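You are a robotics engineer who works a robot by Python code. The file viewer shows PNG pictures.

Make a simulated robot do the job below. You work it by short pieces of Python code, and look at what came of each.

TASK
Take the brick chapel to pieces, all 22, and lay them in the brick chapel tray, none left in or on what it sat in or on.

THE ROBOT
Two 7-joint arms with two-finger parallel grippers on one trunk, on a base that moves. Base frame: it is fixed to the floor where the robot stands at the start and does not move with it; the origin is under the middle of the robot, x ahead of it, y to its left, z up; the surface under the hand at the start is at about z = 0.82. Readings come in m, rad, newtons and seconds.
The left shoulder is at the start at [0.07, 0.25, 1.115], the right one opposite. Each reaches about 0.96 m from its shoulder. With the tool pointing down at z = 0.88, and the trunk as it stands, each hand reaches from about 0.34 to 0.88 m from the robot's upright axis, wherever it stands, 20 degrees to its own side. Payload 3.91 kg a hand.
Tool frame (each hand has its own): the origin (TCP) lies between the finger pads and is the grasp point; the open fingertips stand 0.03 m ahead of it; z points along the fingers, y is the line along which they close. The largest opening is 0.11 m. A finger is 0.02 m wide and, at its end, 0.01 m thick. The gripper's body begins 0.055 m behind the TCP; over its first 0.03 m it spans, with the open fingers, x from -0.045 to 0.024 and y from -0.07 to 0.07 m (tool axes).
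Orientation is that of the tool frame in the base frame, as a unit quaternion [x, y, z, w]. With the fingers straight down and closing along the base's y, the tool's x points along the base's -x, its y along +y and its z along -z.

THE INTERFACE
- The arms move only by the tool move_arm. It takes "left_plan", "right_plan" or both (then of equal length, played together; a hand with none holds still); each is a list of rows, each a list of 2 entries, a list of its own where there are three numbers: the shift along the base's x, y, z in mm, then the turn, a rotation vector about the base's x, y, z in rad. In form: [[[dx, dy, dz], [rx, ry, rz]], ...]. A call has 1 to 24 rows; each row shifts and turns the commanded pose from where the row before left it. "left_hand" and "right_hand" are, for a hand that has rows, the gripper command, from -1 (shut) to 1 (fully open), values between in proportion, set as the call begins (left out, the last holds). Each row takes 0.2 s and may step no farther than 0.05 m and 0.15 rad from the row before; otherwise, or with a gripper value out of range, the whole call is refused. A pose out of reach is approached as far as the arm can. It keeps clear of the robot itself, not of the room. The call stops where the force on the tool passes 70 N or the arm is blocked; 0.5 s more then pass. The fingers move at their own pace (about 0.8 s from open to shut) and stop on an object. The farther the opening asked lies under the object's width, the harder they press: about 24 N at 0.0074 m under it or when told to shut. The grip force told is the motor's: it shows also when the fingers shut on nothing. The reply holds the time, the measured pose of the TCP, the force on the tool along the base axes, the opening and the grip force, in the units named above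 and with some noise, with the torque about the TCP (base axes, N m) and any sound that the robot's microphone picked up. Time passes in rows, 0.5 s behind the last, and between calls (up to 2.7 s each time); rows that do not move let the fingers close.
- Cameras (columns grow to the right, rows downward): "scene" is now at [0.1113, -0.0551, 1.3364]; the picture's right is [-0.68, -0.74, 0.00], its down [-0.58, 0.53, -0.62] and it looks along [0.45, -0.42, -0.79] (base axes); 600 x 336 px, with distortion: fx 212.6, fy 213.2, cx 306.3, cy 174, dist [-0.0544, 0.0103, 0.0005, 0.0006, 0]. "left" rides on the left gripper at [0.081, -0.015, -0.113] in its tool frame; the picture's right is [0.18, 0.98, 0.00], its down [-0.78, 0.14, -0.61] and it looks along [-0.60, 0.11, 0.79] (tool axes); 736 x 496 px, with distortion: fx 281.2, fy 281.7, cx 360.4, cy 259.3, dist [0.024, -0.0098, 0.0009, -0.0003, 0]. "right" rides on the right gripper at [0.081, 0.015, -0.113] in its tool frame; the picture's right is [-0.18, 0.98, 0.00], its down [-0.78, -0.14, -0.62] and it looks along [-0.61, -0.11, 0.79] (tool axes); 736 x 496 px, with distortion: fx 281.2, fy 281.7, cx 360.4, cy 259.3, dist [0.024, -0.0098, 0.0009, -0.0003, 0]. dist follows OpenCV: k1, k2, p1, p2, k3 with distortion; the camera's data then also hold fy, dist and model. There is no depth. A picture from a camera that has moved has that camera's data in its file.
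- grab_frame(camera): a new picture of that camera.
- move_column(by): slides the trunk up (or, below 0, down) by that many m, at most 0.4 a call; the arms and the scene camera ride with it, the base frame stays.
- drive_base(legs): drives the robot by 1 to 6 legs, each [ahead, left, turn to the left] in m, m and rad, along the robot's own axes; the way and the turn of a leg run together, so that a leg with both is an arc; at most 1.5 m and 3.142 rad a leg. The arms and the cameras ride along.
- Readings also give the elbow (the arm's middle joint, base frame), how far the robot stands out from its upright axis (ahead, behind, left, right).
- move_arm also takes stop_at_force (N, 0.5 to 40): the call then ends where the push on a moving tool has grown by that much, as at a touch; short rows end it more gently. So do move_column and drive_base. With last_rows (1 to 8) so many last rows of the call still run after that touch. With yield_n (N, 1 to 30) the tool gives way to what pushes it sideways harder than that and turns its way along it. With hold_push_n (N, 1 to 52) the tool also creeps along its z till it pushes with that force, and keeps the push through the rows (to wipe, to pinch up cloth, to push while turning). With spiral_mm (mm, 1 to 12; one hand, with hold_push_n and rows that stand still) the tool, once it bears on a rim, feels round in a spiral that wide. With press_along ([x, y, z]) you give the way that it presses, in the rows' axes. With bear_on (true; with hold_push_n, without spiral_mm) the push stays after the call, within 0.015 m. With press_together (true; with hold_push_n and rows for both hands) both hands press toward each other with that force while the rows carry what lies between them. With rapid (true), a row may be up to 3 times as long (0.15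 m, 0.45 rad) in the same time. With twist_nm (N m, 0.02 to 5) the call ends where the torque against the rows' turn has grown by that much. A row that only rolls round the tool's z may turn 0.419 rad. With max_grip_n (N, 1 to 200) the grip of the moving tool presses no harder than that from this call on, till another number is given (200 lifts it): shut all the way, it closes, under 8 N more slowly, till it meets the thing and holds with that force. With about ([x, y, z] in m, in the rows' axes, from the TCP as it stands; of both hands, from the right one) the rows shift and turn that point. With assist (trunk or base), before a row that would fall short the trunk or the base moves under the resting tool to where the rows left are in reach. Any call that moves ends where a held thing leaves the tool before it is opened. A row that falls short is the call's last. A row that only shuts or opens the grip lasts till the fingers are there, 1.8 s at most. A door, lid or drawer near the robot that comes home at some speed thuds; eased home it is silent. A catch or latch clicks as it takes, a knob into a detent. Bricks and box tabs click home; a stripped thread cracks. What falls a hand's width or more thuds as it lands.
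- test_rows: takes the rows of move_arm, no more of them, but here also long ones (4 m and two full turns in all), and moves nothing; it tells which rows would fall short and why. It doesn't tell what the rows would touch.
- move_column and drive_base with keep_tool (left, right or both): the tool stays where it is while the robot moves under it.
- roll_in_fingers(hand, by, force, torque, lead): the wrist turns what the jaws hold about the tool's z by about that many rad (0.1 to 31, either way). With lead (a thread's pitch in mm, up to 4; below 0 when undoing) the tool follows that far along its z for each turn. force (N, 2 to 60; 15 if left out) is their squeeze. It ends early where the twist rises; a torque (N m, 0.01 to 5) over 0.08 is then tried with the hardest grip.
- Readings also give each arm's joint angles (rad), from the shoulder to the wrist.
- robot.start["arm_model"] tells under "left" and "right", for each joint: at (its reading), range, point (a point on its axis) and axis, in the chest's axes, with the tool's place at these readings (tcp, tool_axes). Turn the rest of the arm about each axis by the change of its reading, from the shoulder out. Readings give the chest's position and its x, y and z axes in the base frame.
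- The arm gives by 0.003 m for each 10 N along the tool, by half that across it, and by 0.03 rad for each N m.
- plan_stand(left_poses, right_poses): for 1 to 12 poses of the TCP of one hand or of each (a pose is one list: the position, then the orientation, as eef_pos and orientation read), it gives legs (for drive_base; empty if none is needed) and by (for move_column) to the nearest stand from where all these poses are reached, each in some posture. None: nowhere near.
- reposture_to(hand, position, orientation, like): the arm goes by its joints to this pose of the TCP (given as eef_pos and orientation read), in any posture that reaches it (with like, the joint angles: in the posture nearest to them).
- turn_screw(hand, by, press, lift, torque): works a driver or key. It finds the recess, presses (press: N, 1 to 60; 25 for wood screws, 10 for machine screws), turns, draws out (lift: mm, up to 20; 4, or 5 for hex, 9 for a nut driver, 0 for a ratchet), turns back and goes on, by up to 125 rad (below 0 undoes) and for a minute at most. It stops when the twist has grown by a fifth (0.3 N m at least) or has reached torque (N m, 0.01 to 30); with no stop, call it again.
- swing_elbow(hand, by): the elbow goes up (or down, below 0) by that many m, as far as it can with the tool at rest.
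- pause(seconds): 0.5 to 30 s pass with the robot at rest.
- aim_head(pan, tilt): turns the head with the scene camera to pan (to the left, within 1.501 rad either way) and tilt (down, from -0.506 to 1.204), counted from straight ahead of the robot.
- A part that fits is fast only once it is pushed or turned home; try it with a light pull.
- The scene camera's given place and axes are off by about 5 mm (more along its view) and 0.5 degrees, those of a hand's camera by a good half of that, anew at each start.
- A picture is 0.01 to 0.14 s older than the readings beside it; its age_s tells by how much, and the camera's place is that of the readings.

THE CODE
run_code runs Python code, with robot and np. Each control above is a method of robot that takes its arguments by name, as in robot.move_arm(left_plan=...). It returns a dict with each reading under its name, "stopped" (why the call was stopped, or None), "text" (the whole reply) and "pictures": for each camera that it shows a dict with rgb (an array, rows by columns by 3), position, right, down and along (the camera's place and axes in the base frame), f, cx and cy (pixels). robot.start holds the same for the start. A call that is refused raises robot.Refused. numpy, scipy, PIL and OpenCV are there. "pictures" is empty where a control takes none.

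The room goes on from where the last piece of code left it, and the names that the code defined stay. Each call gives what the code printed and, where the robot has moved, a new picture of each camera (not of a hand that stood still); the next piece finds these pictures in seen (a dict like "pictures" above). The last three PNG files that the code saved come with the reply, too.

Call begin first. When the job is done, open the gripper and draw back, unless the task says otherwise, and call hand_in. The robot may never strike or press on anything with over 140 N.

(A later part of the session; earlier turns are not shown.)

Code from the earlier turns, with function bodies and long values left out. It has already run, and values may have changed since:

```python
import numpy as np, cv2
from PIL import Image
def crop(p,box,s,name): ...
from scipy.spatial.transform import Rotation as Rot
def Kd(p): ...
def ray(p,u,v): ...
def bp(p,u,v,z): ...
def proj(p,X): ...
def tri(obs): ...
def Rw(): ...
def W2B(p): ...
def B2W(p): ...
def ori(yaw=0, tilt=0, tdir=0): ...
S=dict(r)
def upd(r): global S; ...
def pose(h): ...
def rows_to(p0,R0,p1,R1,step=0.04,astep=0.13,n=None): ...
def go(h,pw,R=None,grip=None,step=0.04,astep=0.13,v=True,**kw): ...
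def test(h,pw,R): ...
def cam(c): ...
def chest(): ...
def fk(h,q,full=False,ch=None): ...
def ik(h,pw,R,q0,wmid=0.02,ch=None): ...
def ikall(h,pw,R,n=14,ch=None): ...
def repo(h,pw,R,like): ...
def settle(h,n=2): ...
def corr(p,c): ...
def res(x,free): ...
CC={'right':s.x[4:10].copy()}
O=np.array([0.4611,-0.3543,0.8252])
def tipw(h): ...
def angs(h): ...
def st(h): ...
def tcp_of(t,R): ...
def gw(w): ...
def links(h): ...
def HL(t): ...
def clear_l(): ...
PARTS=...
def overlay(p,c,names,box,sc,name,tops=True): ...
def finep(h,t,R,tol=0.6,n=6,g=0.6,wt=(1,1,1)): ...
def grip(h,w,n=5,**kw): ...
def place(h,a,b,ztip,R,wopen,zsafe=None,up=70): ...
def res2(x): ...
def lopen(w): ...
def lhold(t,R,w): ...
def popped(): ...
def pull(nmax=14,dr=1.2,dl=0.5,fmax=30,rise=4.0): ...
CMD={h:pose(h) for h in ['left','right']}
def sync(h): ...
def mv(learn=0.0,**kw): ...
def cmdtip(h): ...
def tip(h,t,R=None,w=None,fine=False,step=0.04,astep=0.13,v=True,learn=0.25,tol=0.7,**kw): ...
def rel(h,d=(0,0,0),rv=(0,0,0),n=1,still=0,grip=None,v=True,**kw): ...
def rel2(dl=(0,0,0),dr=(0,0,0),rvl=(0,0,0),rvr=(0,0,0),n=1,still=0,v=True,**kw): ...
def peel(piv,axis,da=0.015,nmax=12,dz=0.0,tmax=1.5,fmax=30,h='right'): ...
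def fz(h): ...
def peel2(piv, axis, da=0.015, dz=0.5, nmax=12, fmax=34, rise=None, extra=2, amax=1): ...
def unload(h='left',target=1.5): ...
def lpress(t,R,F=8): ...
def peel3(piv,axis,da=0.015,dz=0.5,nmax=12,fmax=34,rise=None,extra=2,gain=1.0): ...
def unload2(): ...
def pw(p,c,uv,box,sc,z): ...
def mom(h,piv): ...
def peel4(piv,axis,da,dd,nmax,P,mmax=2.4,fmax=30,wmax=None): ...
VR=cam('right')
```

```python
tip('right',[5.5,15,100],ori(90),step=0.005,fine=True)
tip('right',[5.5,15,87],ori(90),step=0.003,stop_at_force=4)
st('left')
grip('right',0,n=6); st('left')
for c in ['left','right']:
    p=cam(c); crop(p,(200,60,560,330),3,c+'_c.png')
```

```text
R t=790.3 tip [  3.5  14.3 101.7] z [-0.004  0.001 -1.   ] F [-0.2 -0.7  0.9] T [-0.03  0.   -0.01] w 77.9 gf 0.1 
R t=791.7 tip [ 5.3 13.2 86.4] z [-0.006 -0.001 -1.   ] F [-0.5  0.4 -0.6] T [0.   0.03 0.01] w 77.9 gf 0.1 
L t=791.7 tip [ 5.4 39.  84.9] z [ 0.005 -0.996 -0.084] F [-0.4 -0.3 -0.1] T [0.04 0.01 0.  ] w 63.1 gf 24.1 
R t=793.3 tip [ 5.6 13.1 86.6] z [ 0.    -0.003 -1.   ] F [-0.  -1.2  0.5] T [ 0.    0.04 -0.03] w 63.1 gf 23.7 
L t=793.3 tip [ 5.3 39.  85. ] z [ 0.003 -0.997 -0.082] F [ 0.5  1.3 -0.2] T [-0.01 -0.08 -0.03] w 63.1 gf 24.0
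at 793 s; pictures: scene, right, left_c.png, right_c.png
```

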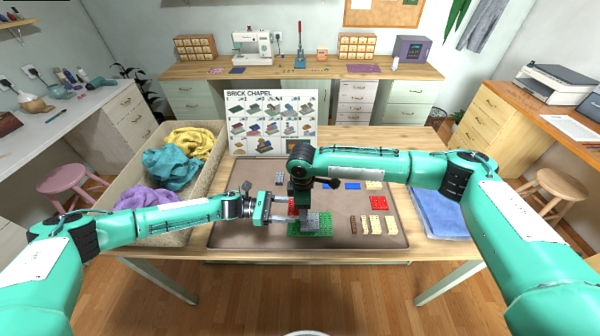

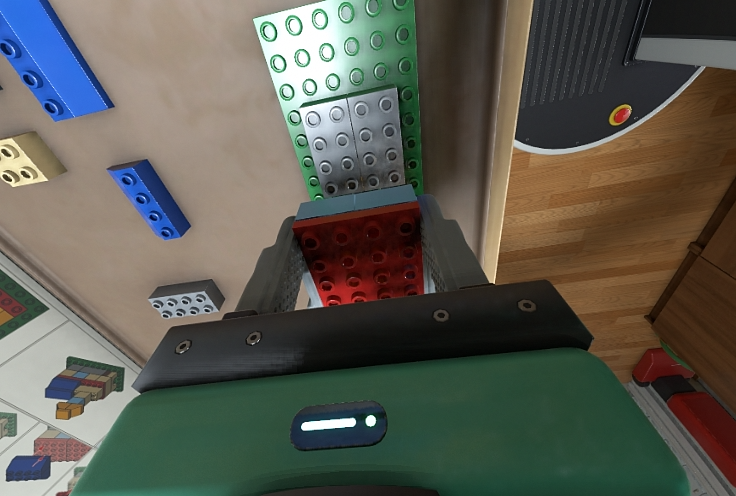

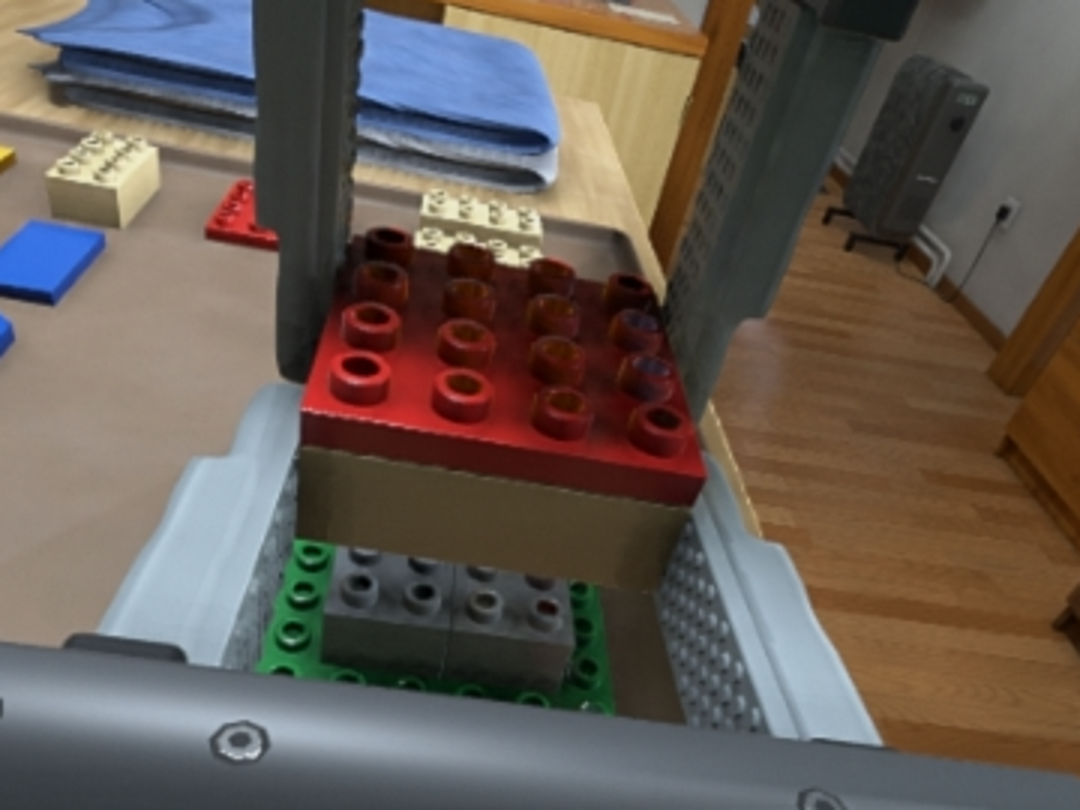

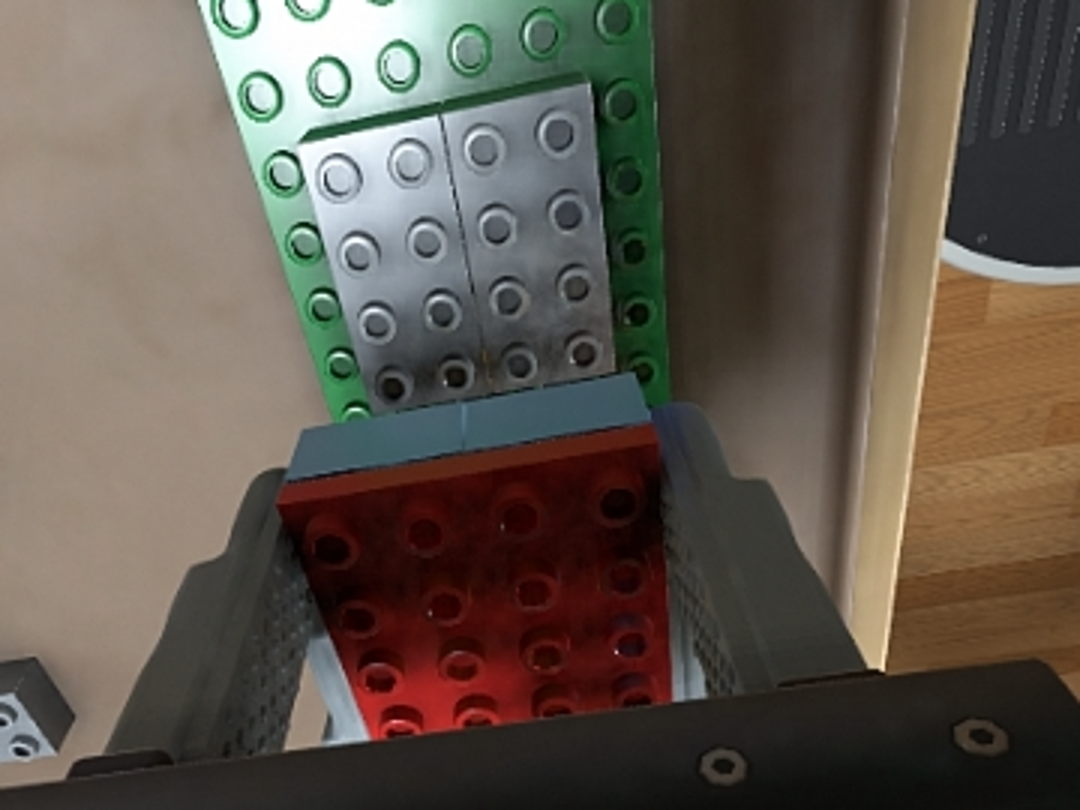

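```python
def peel5(piv,axis,da,dz,nmax,fmax=26,tmax=1.6,wmax=None):
    for i in range(nmax):
        rv=np.array(axis,float)*da
        tcp=B2W(CMD['right'][0])*1000; r_=tcp-np.array(piv)
        d=Rot.from_rotvec(rv).apply(r_)-r_+[0,0,dz]
        rel('right',d,rv,still=1,v=False); st('right')
        print('      left tip',np.round(tipw('left'),1),'F',np.round(Rw().inv().apply(S['left_contact_force']),1),'T',np.round(Rw().inv().apply(S['left_wrist_torque']),2),'w %.1f'%(S['left_grip_width']*1000))
        if np.linalg.norm(S['right_contact_force'])>fmax or np.linalg.norm(S['right_wrist_torque'])>tmax or S['stopped']: break
peel5([37.5,15,99.3],(0,1,0),0.02,0.4,7)
for c in ['left']:
    p=cam(c); crop(p,(200,60,560,330),3,c+'_c.png')
```

```text
R t=793.8 tip [ 6.6 14.8 86.1] z [-0.009 -0.005 -1.   ] F [ 0.5 -2.5 -1.4] T [-0.07 -0.29  0.02] w 63.1 gf 23.5 
      left tip [ 5.7 39.5 85.8] F [0.6 2.2 2.1] T [-0.14  0.29 -0.04] w 63.1
R t=794.5 tip [ 5.1 13.6 87.9] z [-0.027 -0.002 -1.   ] F [-1.4 -0.8 -3.4] T [-0.11 -0.36  0.01] w 63.1 gf 23.9 
      left tip [ 5.6 38.5 85. ] F [0.9 1.2 1.9] T [-0.09  0.4   0.02] w 63.1
R t=795.0 tip [ 5.6 13.8 88.5] z [-0.037 -0.008 -0.999] F [ 0.4 -2.2 -4.2] T [-0.06 -0.56  0.02] w 63.1 gf 24.0 
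      left tip [ 5.6 38.9 85.5] F [0.  2.1 4.4] T [-0.25  0.55 -0.01] w 63.1
R t=795.6 tip [ 4.7 14.8 89.4] z [-0.06  -0.001 -0.998] F [-0.5 -2.1 -5.2] T [-0.12 -0.66 -0.04] w 63.1 gf 23.9 
      left tip [ 5.3 39.1 86.5] F [-0.1  0.3  5.4] T [-0.16  0.66  0.01] w 63.1
R t=796.2 tip [ 4.3 15.2 89.7] z [-0.095 -0.003 -0.995] F [ 0.2 -1.5 -3.7] T [-0.08 -0.06 -0.04] w 63.1 gf 23.7 
      left tip [ 5.5 39.3 86.3] F [0.9 0.6 4. ] T [-0.16  0.07  0.01] w 63.1
R t=796.8 tip [ 5.1 15.1 90.8] z [-0.122 -0.005 -0.993] F [ 0.  -1.5 -4.5] T [-0.13  0.06  0.01] w 63.1 gf 23.4 
      left tip [ 5.8 39.6 86.3] F [0.4 1.2 3.8] T [-0.12 -0.02  0.03] w 63.1
R t=797.2 tip [ 4.7 14.  93.3] z [-0.145 -0.009 -0.989] F [-0.   0.6 -5. ] T [-0.11  0.07 -0.03] w 63.1 gf 24.0 
      left tip [ 5.8 39.2 86.2] F [0.1 0.8 4. ] T [-0.14 -0.08 -0.01] w 63.1
at 797 s; pictures: scene, right, left_c.png
```

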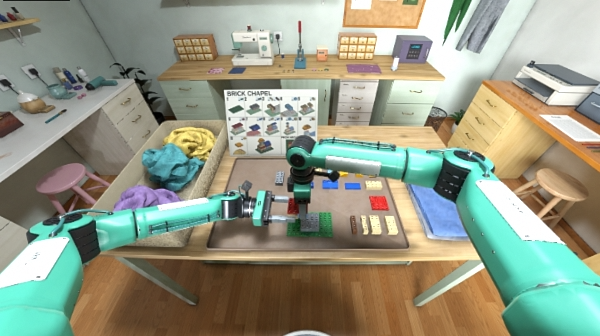

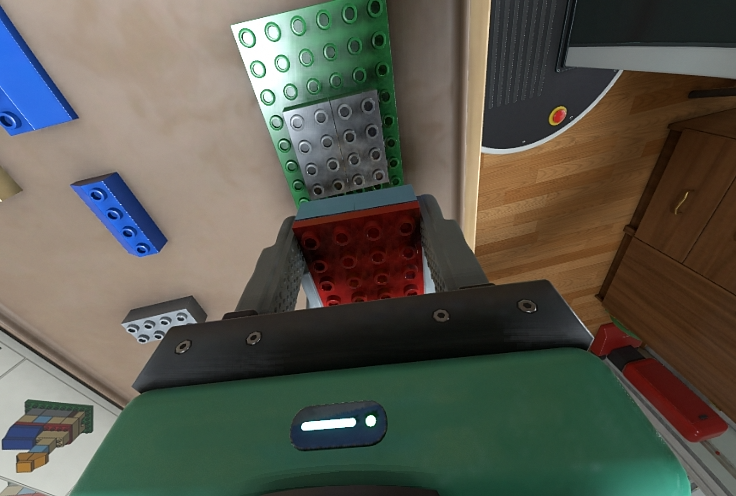

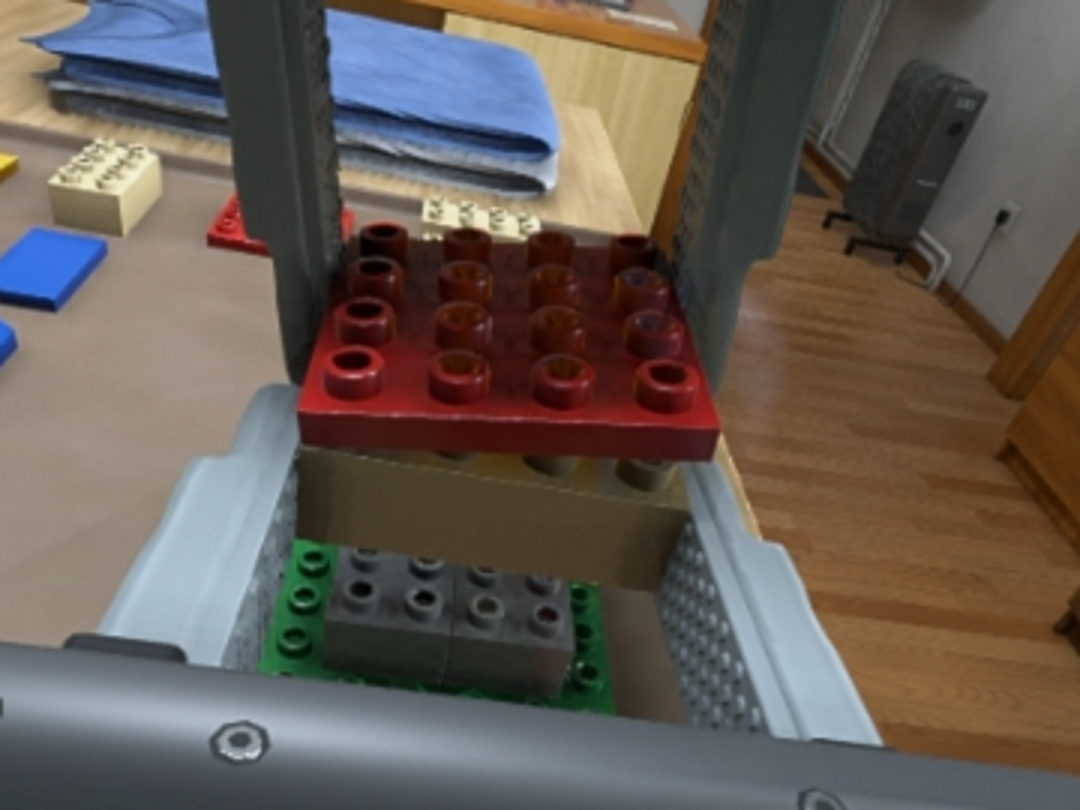

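```python
peel5([37.5,15,101.3],(0,1,0),0.005,1.2,6)
p=cam('left'); crop(p,(200,60,560,330),3,'left_c.png')
```

```text
R t=797.9 tip [ 6.1 14.3 94.3] z [-0.148 -0.007 -0.989] F [-1.  -0.2 -5.6] T [-0.14  0.11 -0.02] w 63.1 gf 23.5 
      left tip [ 5.8 38.5 87.1] F [ 1.2 -0.2  4.4] T [-0.09 -0.1   0.05] w 63.1
R t=798.9 tip [ 5.  15.7 97.8] z [-0.148  0.001 -0.989] F [ 0.6 -1.2  0.4] T [-0.05  0.02  0.02] w 63.1 gf 23.8 
      left tip [ 7.4 38.4 84.9] F [-0.7  1.5 -0.2] T [-0.01 -0.01  0.04] w 63.1
R t=799.5 tip [ 5.3 13.7 98.4] z [-0.153  0.    -0.988] F [0.1 0.1 0.3] T [-0.03 -0.01 -0.04] w 63.1 gf 23.5 
      left tip [ 7.4 38.3 85.1] F [ 0.5  0.1 -0.7] T [-0.01 -0.   -0.02] w 63.1
R t=800.1 tip [ 3.9 14.6 98. ] z [-0.152 -0.001 -0.988] F [-0.3 -1.6 -0.2] T [-0.01 -0.03  0.  ] w 63.1 gf 23.6 
      left tip [ 7.6 38.5 85.3] F [-0.   1.9  1.2] T [-0.02 -0.04 -0.01] w 63.1
R t=800.5 tip [ 3.2 14.9 99.7] z [-0.164 -0.001 -0.986] F [-0.  -1.6 -0.2] T [-0.02 -0.01 -0.01] w 63.1 gf 24.5 
      left tip [ 7.7 38.5 85.1] F [0.2 0.9 0.1] T [0.   0.   0.04] w 63.1
R t=801.2 tip [  4.4  14.9 100.1] z [-0.171 -0.004 -0.985] F [ 0.  -0.6 -0.4] T [-0.04 -0.01 -0.02] w 63.1 gf 24.4 
      left tip [ 7.4 38.1 85. ] F [ 0.  -0.6  0.1] T [ 0.01  0.02 -0.06] w 63.1
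at 801 s; pictures: scene, right, left_c.png
```

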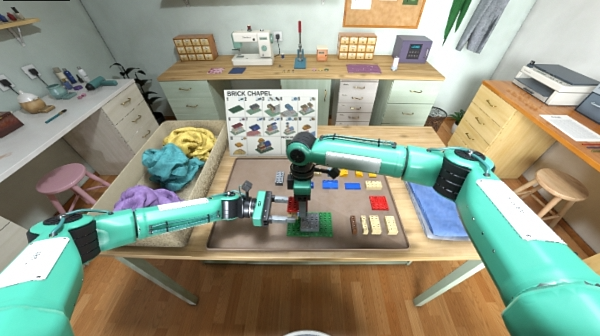

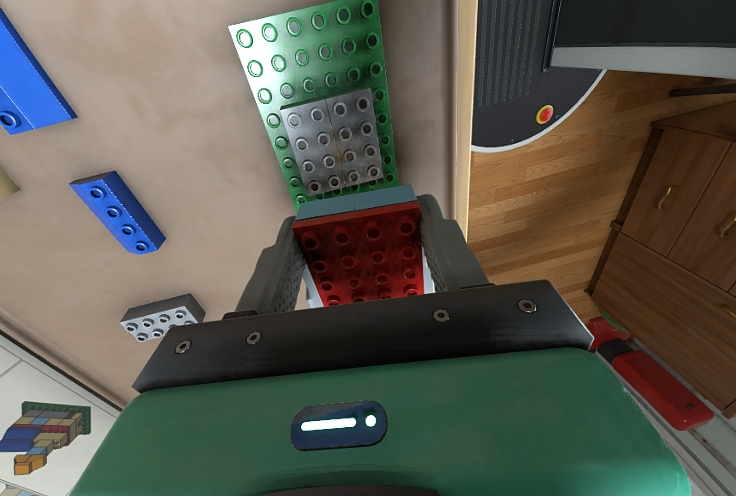

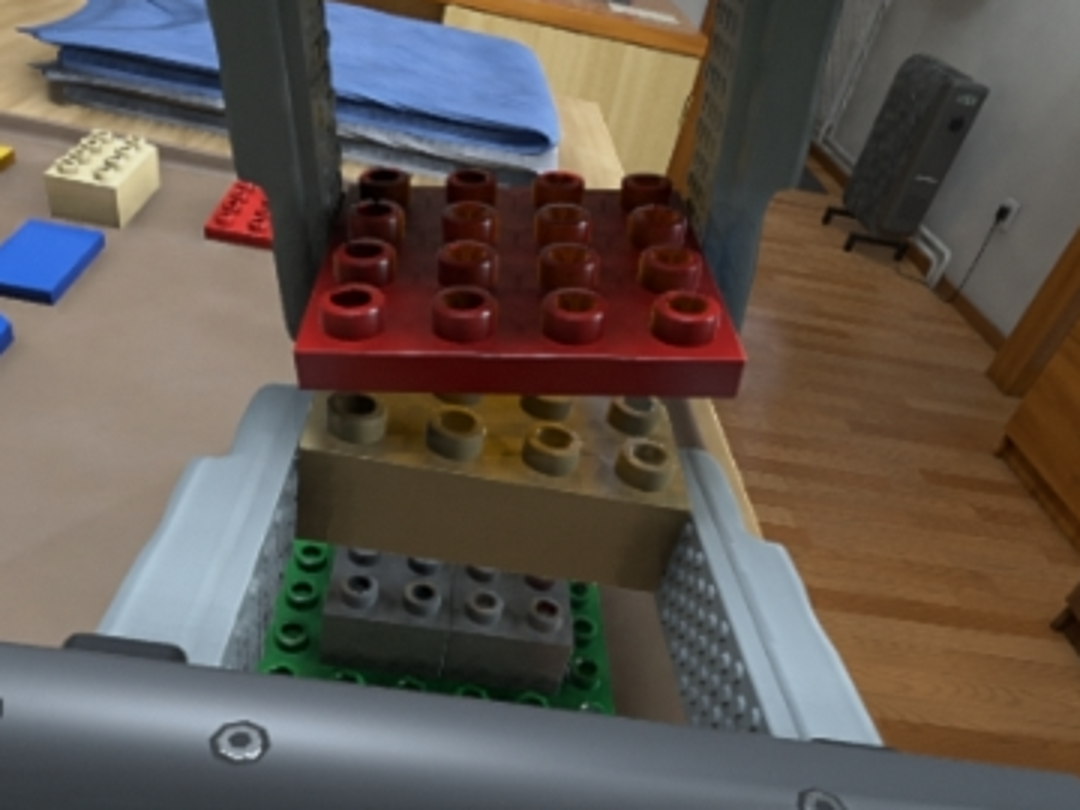

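```python
tip('right',[4,10,112],pose('right')[1],step=0.006,v=False)
tip('right',[5,-30,125],ori(90),step=0.015)
tip('left',[6,65,86],HL(85),step=0.015,v=False)
tip('left',[118,75,70],HL(62),step=0.03); clear_l()
tip('left',[118,75,20],HL(62),step=0.015); clear_l()
tip('left',[118,75,5],HL(62),step=0.002,stop_at_force=3)
p=cam('left'); crop(p,(150,30,600,360),2,'left_c.png')
```

```text
R t=803.1 tip [  4.  -29.2 126.5] z [-0.001 -0.002 -1.   ] F [ 0.3  0.1 -0.4] T [ 0.    0.   -0.04] w 63.1 gf 23.8 
L t=805.3 tip [118.   74.2  70. ] z [-0.    -0.882 -0.472] F [1.1 0.1 0.3] T [ 0.06 -0.03  0.  ] w 63.1 gf 23.6 
  left elbow [-142.  465.  357.] wrist [116. 271. 175.] forearm at b=410 [-68. 410. 305.] q [1.347, 0.606, -1.925, 1.286, -0.25, 0.752, -1.817]
L t=806.5 tip [117.6  74.3  20.1] z [-0.002 -0.881 -0.472] F [-0.9 -0.5  1. ] T [-0.01 -0.03  0.01] w 63.1 gf 23.6 
  left elbow [-143.  450.  321.] wrist [115. 271. 124.] forearm at b=410 [-85. 410. 277.] q [1.243, 0.562, -1.887, 1.182, -0.255, 0.777, -1.887]
L t=808.7 tip [116.9  75.1   8.7] z [-0.002 -0.882 -0.472] F [ 0.5 -0.2  0.9] T [-0.05 -0.07 -0.04] w 63.1 gf 23.4 ["stopped in row 8 (left hand): the force on the tool changed by as much as was asked; the commanded pose now lies on the row's line, as far along as the tool got"]
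at 809 s; pictures: scene, right, left, left_c.png
```

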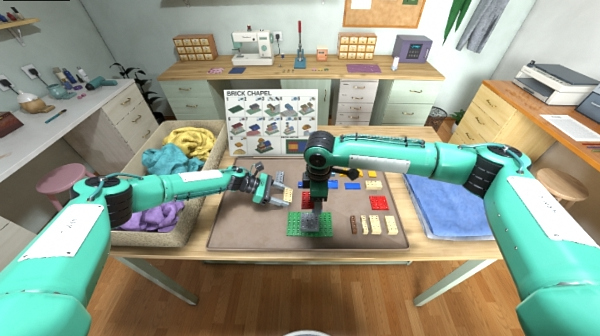

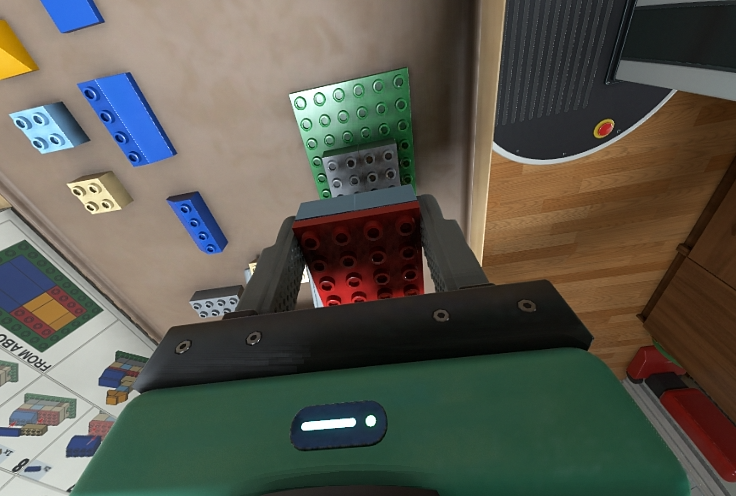

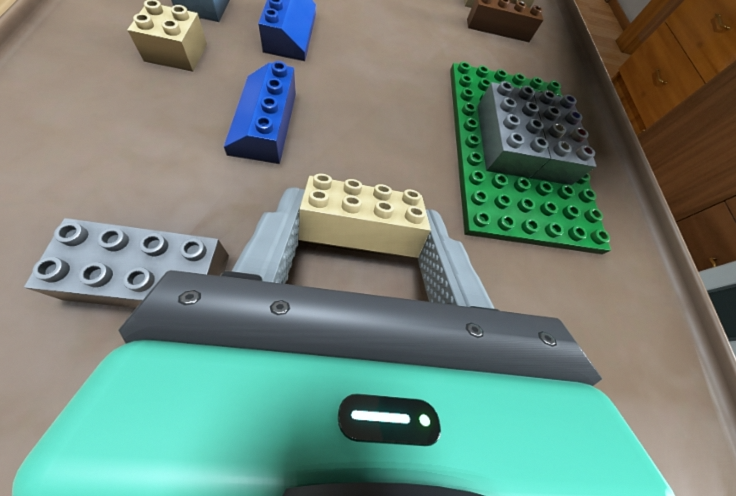

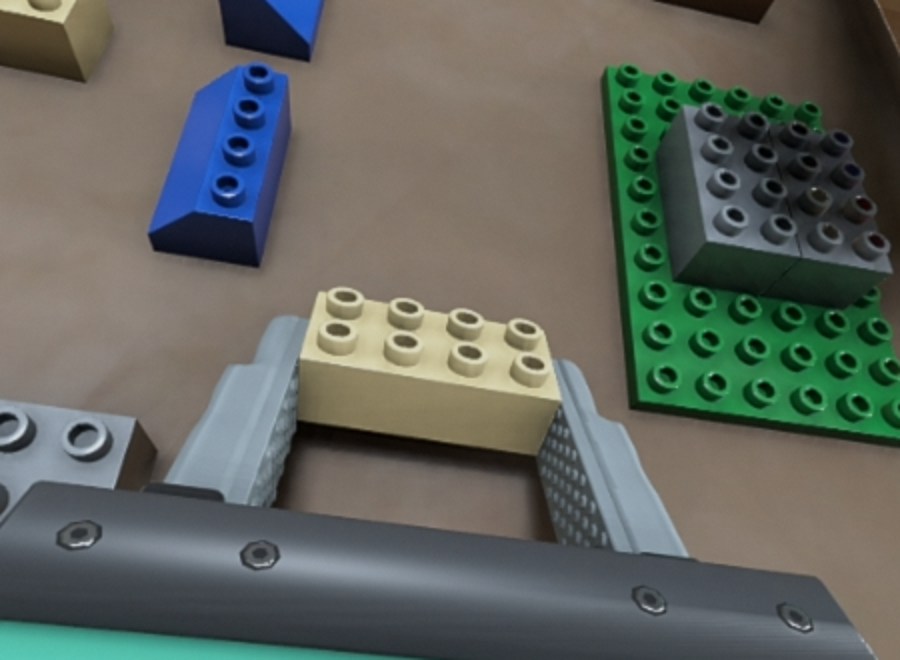

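```python
rel('left',(0,0,0.8),still=1,v=False)
grip('left',74,n=4)
t=tipw('left'); tip('left',[t[0],t[1]+4,35],HL(62),step=0.008,v=False)
tip('left',[t[0],t[1]+15,75],HL(62),step=0.02)
p=cam('left'); crop(p,(150,30,600,360),2,'left_c.png')
tip('left',[10,110,90],HL(88),w=50,step=0.03); clear_l()
tip('right',[5,0,110],ori(0),step=0.02,fine=True)
p=cam('left'); crop(p,(200,40,560,310),3,'left_d.png')
```

```text
L t=810.4 tip [117.7  74.    9.6] z [-0.001 -0.882 -0.472] F [-0.2 -0.5  0.2] T [-0.03 -0.01  0.  ] w 73.9 gf 0.0 
L t=812.6 tip [117.8  88.5  74.6] z [ 0.001 -0.885 -0.465] F [-0.2  0.2  0.9] T [-0.04 -0.02 -0.02] w 73.9 gf 0.1 
L t=814.0 tip [ 11.3 110.8  89.6] z [ 0.01  -0.999 -0.036] F [-0.1  0.2 -0.1] T [-0.01 -0.01  0.  ] w 50.5 gf 0.1 
  left elbow [-242.  536.  282.] wrist [  7. 331.  99.] forearm at b=410 [-89. 410. 170.] q [0.974, 0.846, -1.609, 1.503, -0.012, 0.902, -2.196]
R t=821.2 tip [  5.4   0.1 109.2] z [ 0.006  0.005 -1.   ] F [-1.2 -0.2  0.9] T [-0.03 -0.04  0.01] w 63.1 gf 23.7
at 821 s; pictures: scene, right, left, left_c.png, left_d.png
```

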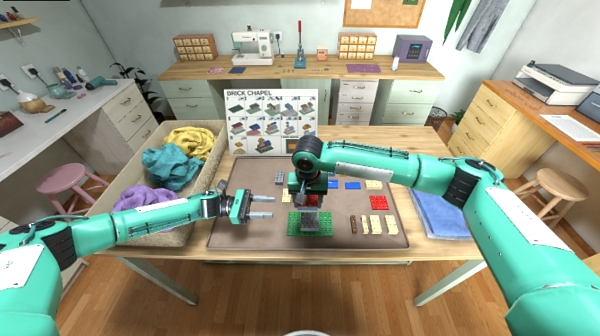

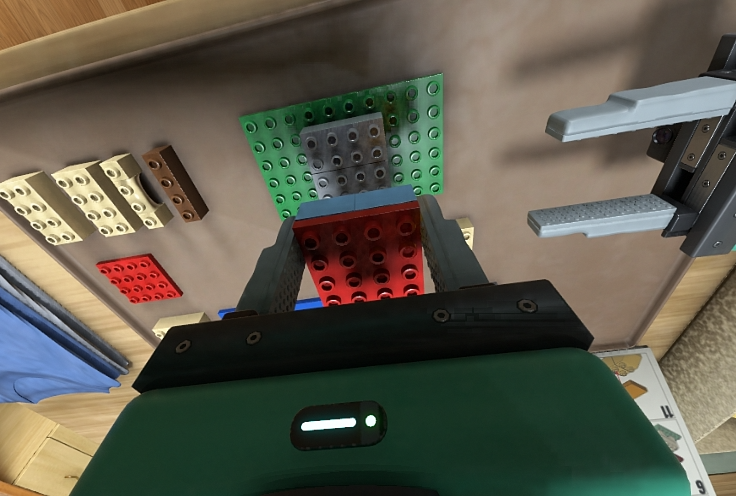

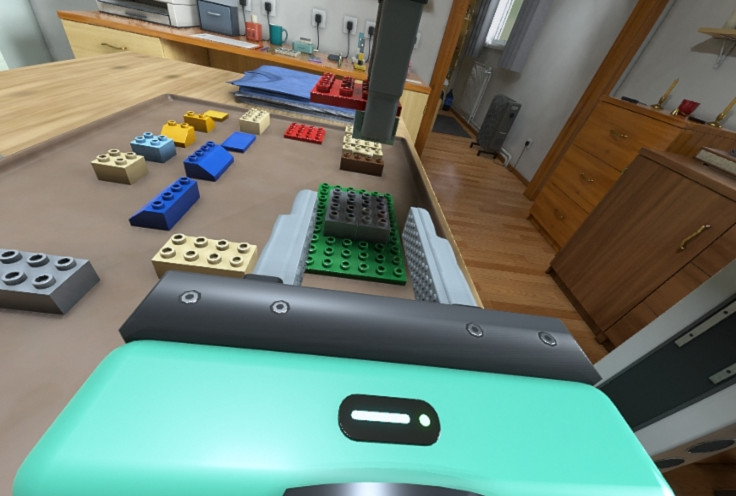

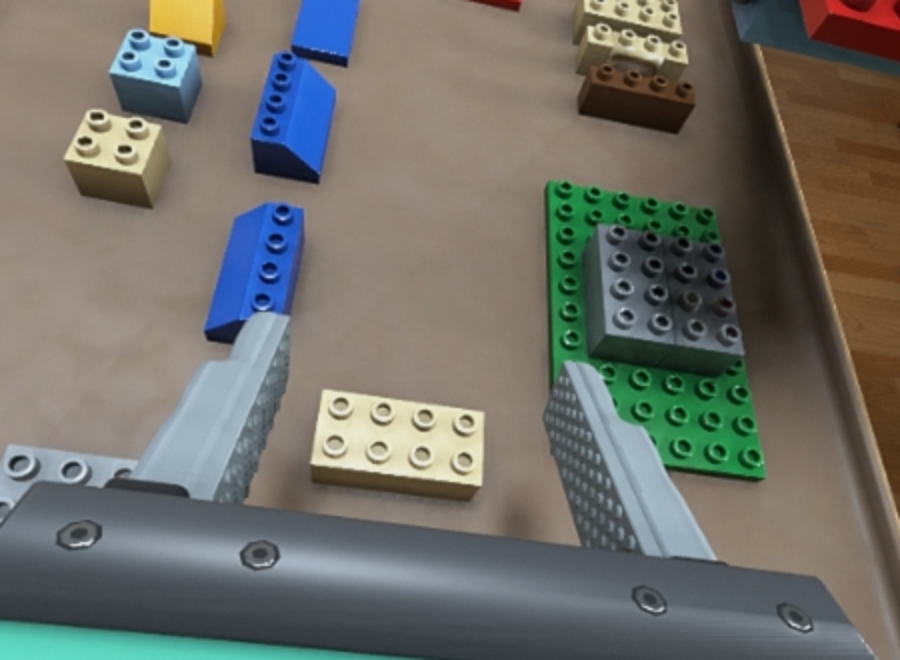

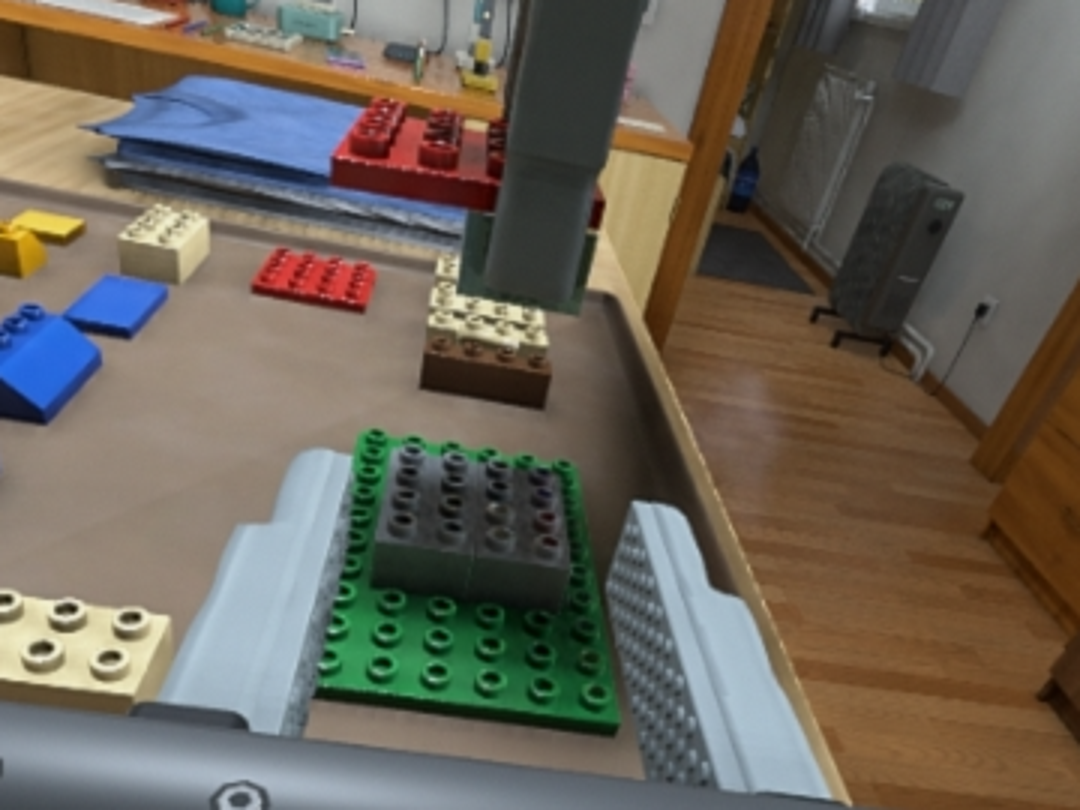

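```python
tip('right',[5,0,80],ori(0),step=0.01,fine=True)
tr=tipw('right')
tip('left',[tr[0]+3,55,tr[2]-0.5],HL(88),w=50,step=0.015,fine=True); clear_l()
p=cam('left')
PARTS['lb1']=(tr[0]-13.1,tr[0]+18.9,tr[1],tr[1]+32,0,tr[2]-6.6)
PARTS['rR']=(tr[0]-13.1,tr[0]+50.9,tr[1]-32,tr[1]+32,0,tr[2]+19.3)
overlay(p,'left',['lb1','rR'],(240,60,520,280),4,'left_c.png')
p=cam('right'); overlay(p,'right',['lb1','rR'],(260,130,620,330),3,'right_c.png')
```

```text
R t=826.3 tip [ 5.8 -0.1 79.6] z [ 0.002 -0.002 -1.   ] F [ 0.4  0.2 -0.1] T [ 0.02  0.05 -0.01] w 63.1 gf 23.9 
L t=827.6 tip [ 9.1 55.1 78.9] z [ 0.002 -0.999 -0.035] F [-0.4 -0.1  0.4] T [-0.02  0.01 -0.01] w 50.5 gf 0.0 
  left elbow [-223.  509.  263.] wrist [  6. 276.  88.] forearm at b=410 [-126.  410.  189.] q [0.96, 0.752, -1.611, 1.501, -0.017, 0.819, -2.203]
at 828 s; pictures: scene, right, left, left_c.png, right_c.png
```

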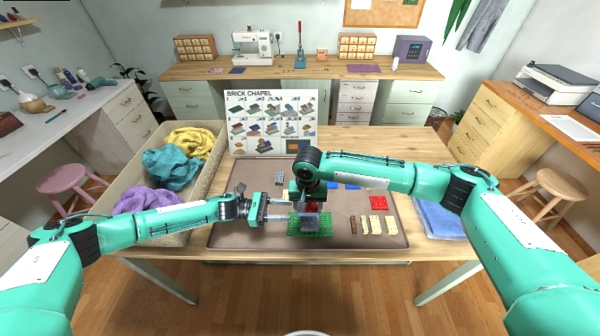

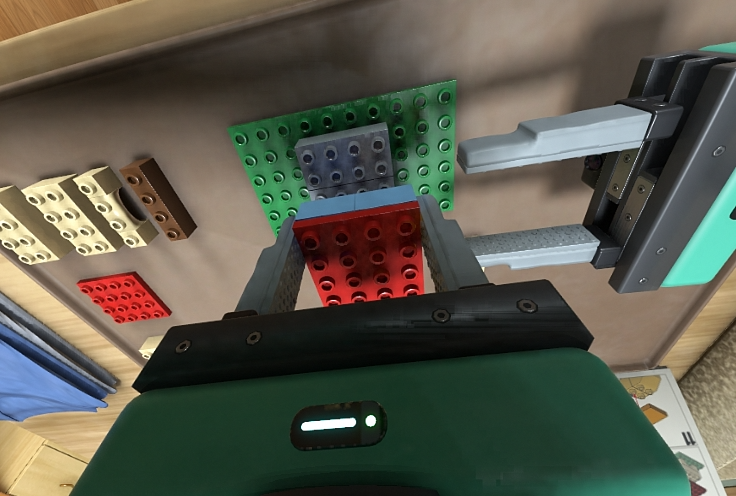

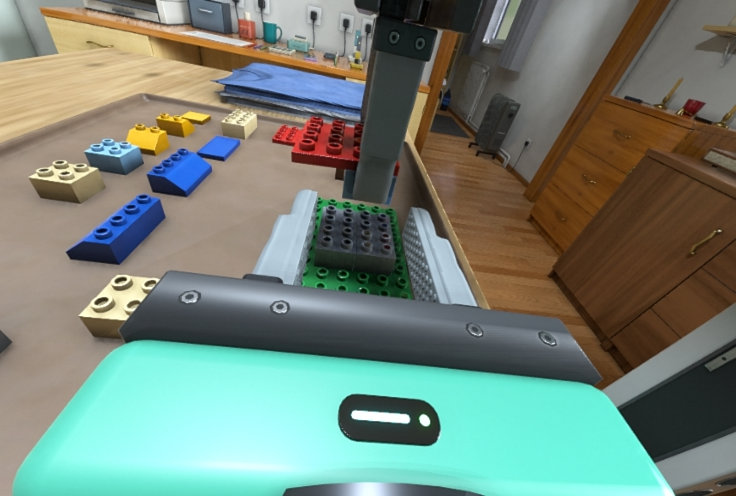

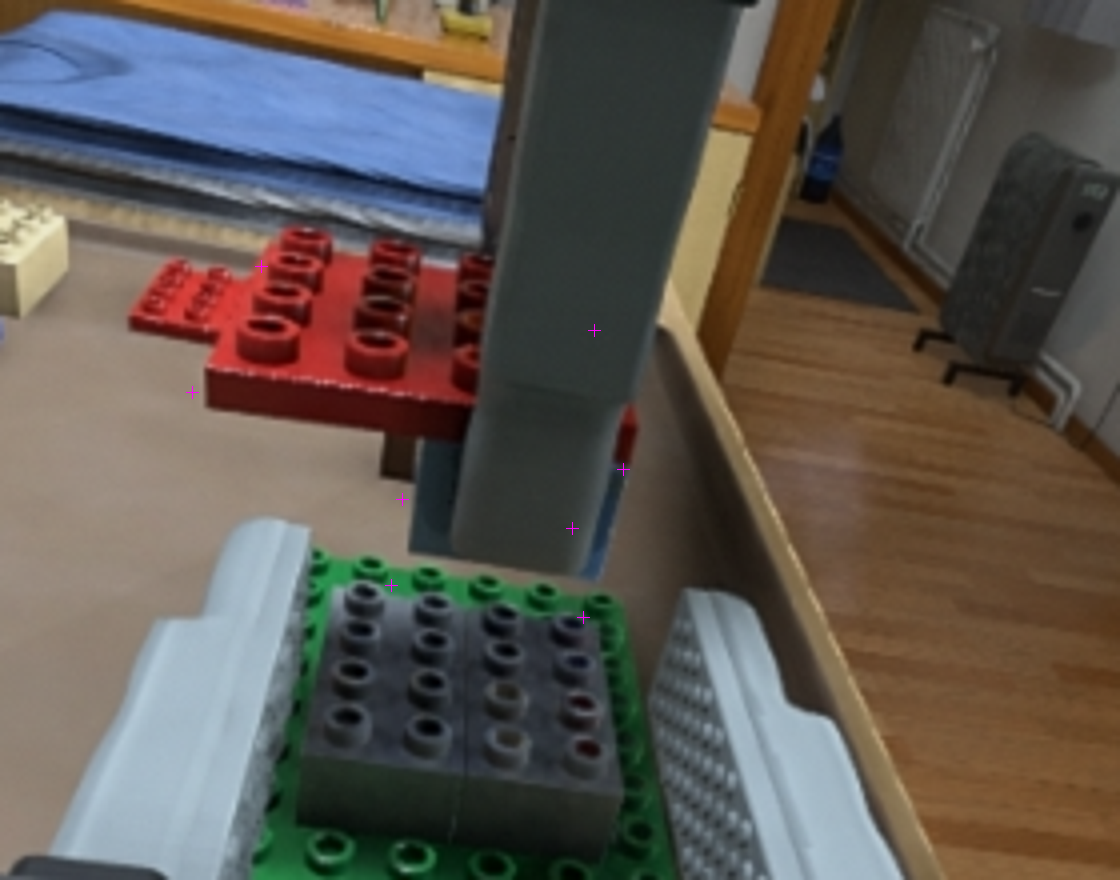

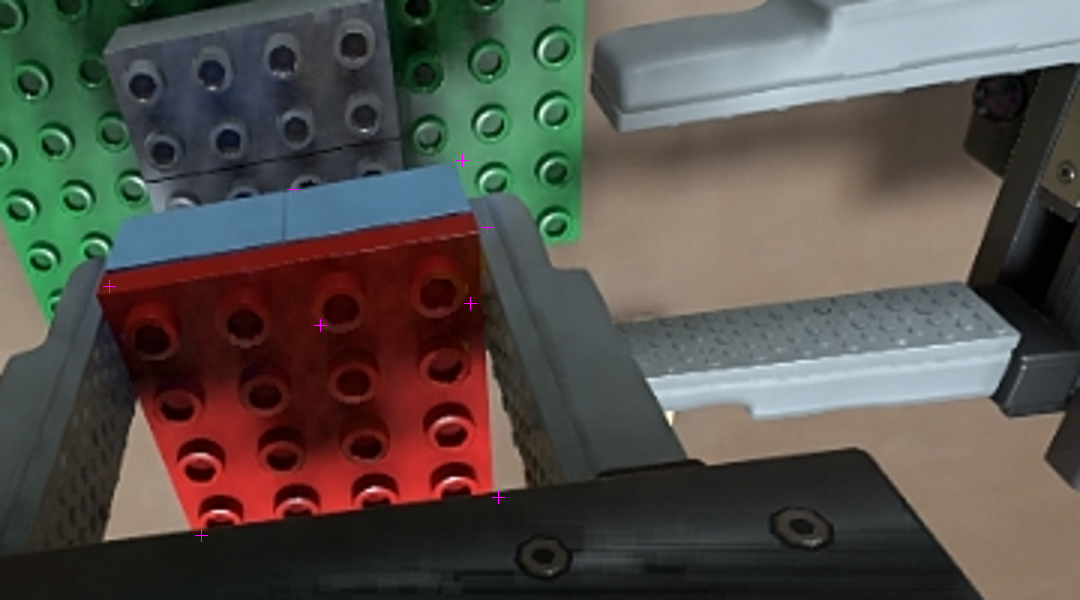

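```python
print(CC.keys())
pl=cam('left'); q=corr(pl,CC['left']) if 'left' in CC else pl
def onb(q,uv,box,sc,b):
    u=box[0]+uv[0]/sc-.5; v=box[1]+uv[1]/sc-.5
    P0=B2W(np.array(q['position']))*1000; P1=B2W(bp(q,u,v,O[2]-0.3))*1000
    t=(b-P0[1])/(P1[1]-P0[1]); return np.round(P0+t*(P1-P0),1)
box=(240,60,520,280)
for n,uv,b in [('plate top far',(207,367),31.8),('plate bot far',(208,408),31.8),('lb bot far',(409,552),31.8),('lb bot near',(598,578),31.8),('plate bot near',(632,464),31.8),('finger tip far',(452,556),38),('finger tip near',(585,574),38),('Lfinger far top',(307,527),55),('Lfinger near top',(687,590),55)]:
    print(n,onb(q,uv,box,4,b))
```

```text
dict_keys(['right', 'left'])
plate top far [ 54.8  31.8 102.9]
plate bot far [54.5 31.8 97. ]
lb bot far [22.7 31.8 79.5]
lb bot near [-8.  31.8 80.4]
plate bot near [-8.4 31.8 99.9]
finger tip far [16.2 38.  83.3]
finger tip near [-4.6 38.  84. ]
Lfinger far top [37.  55.  92.9]
Lfinger near top [-15.9  55.   92.9]
at 828 s; pictures: none, as the robot has not moved
```

```python
tip('left',[7.2,48,81],HL(88),w=48,step=0.01,fine=True)
tip('left',[7.2,7,81],HL(88),step=0.004,stop_at_force=3)
st('right')
p=cam('left'); crop(p,(240,80,520,300),4,'left_c.png')
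p=cam('right'); crop(p,(260,130,620,330),3,'right_c.png')
```

```text
L t=829.2 tip [ 7.4 48.3 80.6] z [-0.    -0.999 -0.035] F [-1.1  0.3 -0.4] T [-0.01  0.01 -0.01] w 48.3 gf 0.1 
L t=831.8 tip [ 8.5  6.3 81.2] z [-0.    -0.999 -0.035] F [-0.3  0.8 -0.6] T [ 0.03 -0.    0.  ] w 48.3 gf 0.0 
R t=831.8 tip [ 4.9 -0.8 78.8] z [ 0.002 -0.002 -1.   ] F [ 0.8 -0.  -0.1] T [0.03 0.03 0.04] w 63.1 gf 22.8
at 832 s; pictures: scene, left, left_c.png, right_c.png
```

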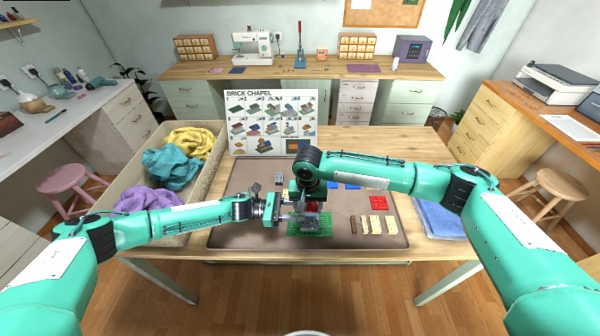

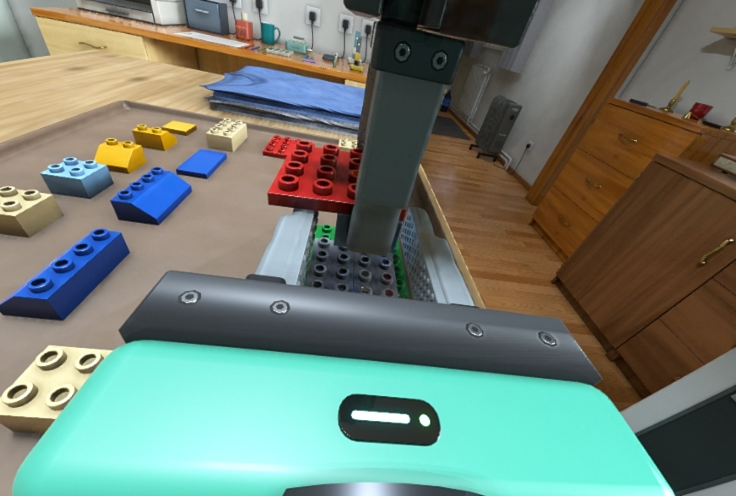

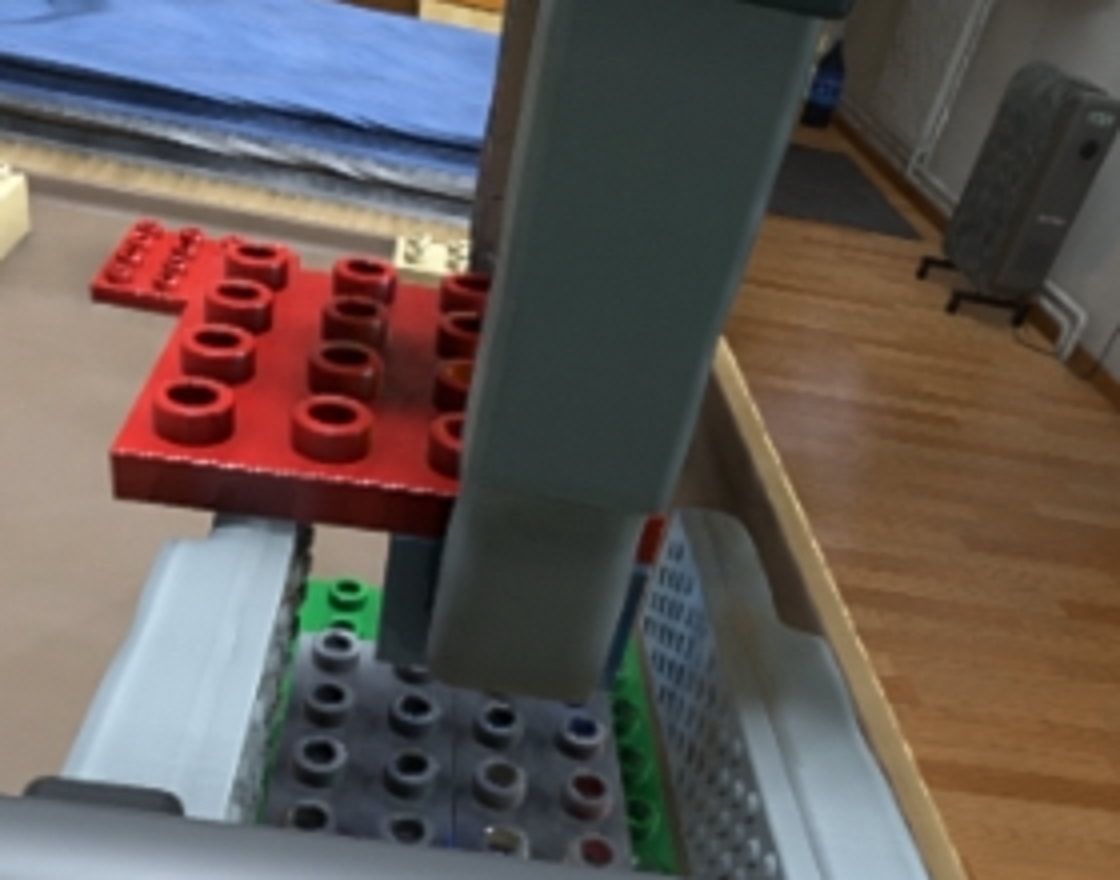

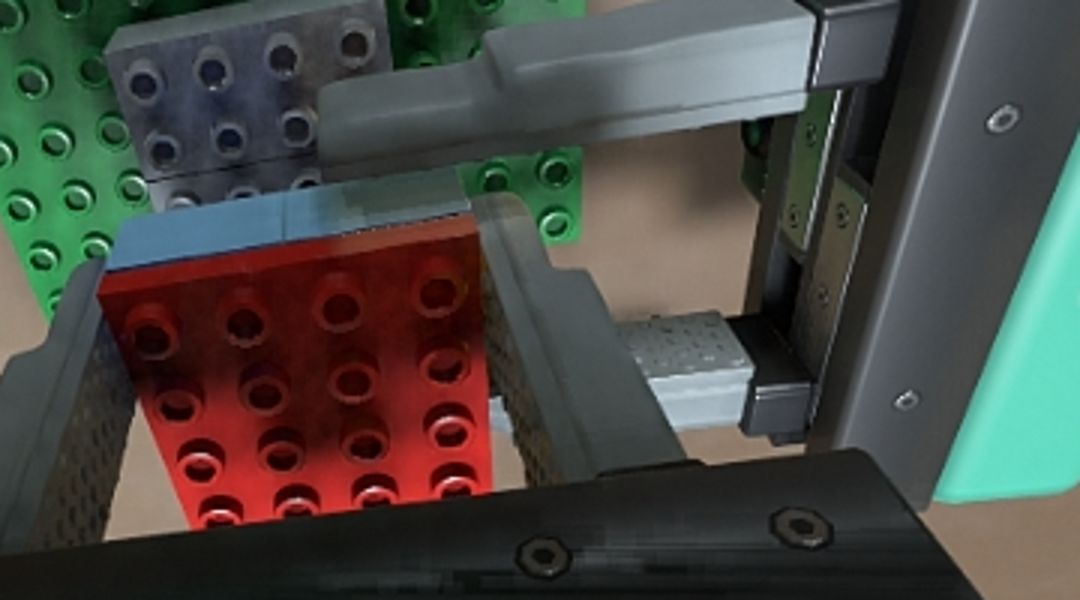

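```python
rel('left',(-2,0,0),still=2)
grip('left',0,n=6); st('right')
```

```text
L t=832.5 tip [ 6.1  6.6 81.9] z [-0.002 -0.999 -0.035] F [-0.3 -0.7  0. ] T [ 0.02 -0.02  0.03] w 48.3 gf 0.0 
L t=834.3 tip [ 6.3  7.  82. ] z [-0.002 -0.999 -0.033] F [-0.7  0.5  0.7] T [ 0.01 -0.03 -0.02] w 31.0 gf 24.1 
R t=834.3 tip [ 4.9 -0.8 78.8] z [ 0.002 -0.002 -1.   ] F [-0.2 -1.6  0.5] T [-0.    0.02 -0.01] w 63.1 gf 24.0
at 834 s; pictures: scene, left
```

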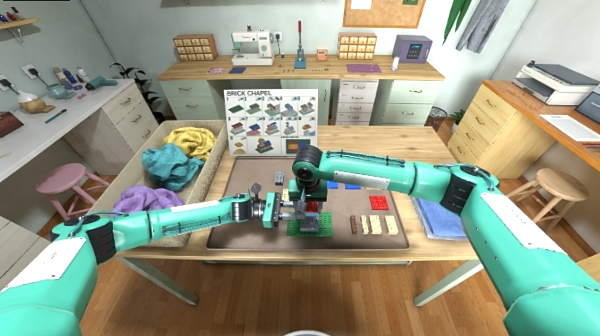

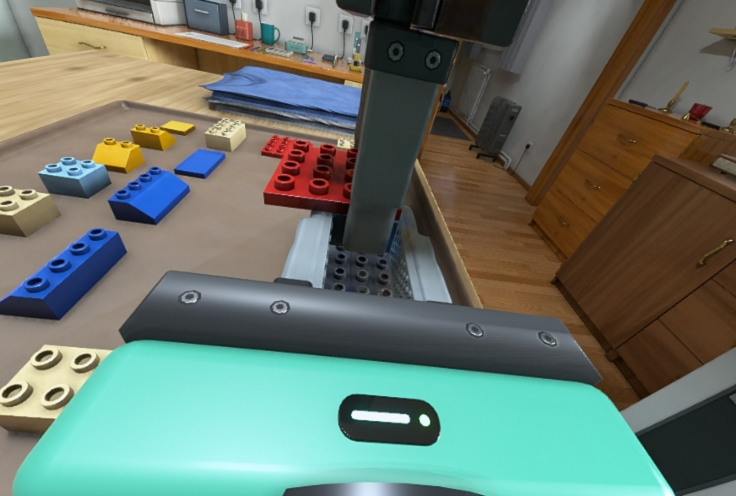

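```python
grip('right',72,n=3)
tip('right',[6.3,-0.5,95],ori(0),step=0.004,fine=True); st('left')
p=cam('left'); crop(p,(240,80,520,300),4,'left_c.png')
p=cam('right'); crop(p,(260,130,620,330),3,'right_c.png')
```

```text
R t=835.3 tip [ 4.8 -1.1 79.2] z [ 0.    -0.004 -1.   ] F [ 0.6 -0.3  0.2] T [-0.01 -0.02 -0.04] w 71.8 gf 0.0 
R t=840.6 tip [ 6.2  0.5 93.7] z [-0.002 -0.    -1.   ] F [-0.1  0.9  0.3] T [-0.02 -0.01  0.01] w 71.8 gf 0.1 
L t=840.6 tip [ 6.4  6.8 82. ] z [-0.    -0.999 -0.033] F [-0.1  0.1 -0.1] T [0.   0.04 0.03] w 31.0 gf 24.5
at 841 s; pictures: scene, right, left_c.png, right_c.png
```

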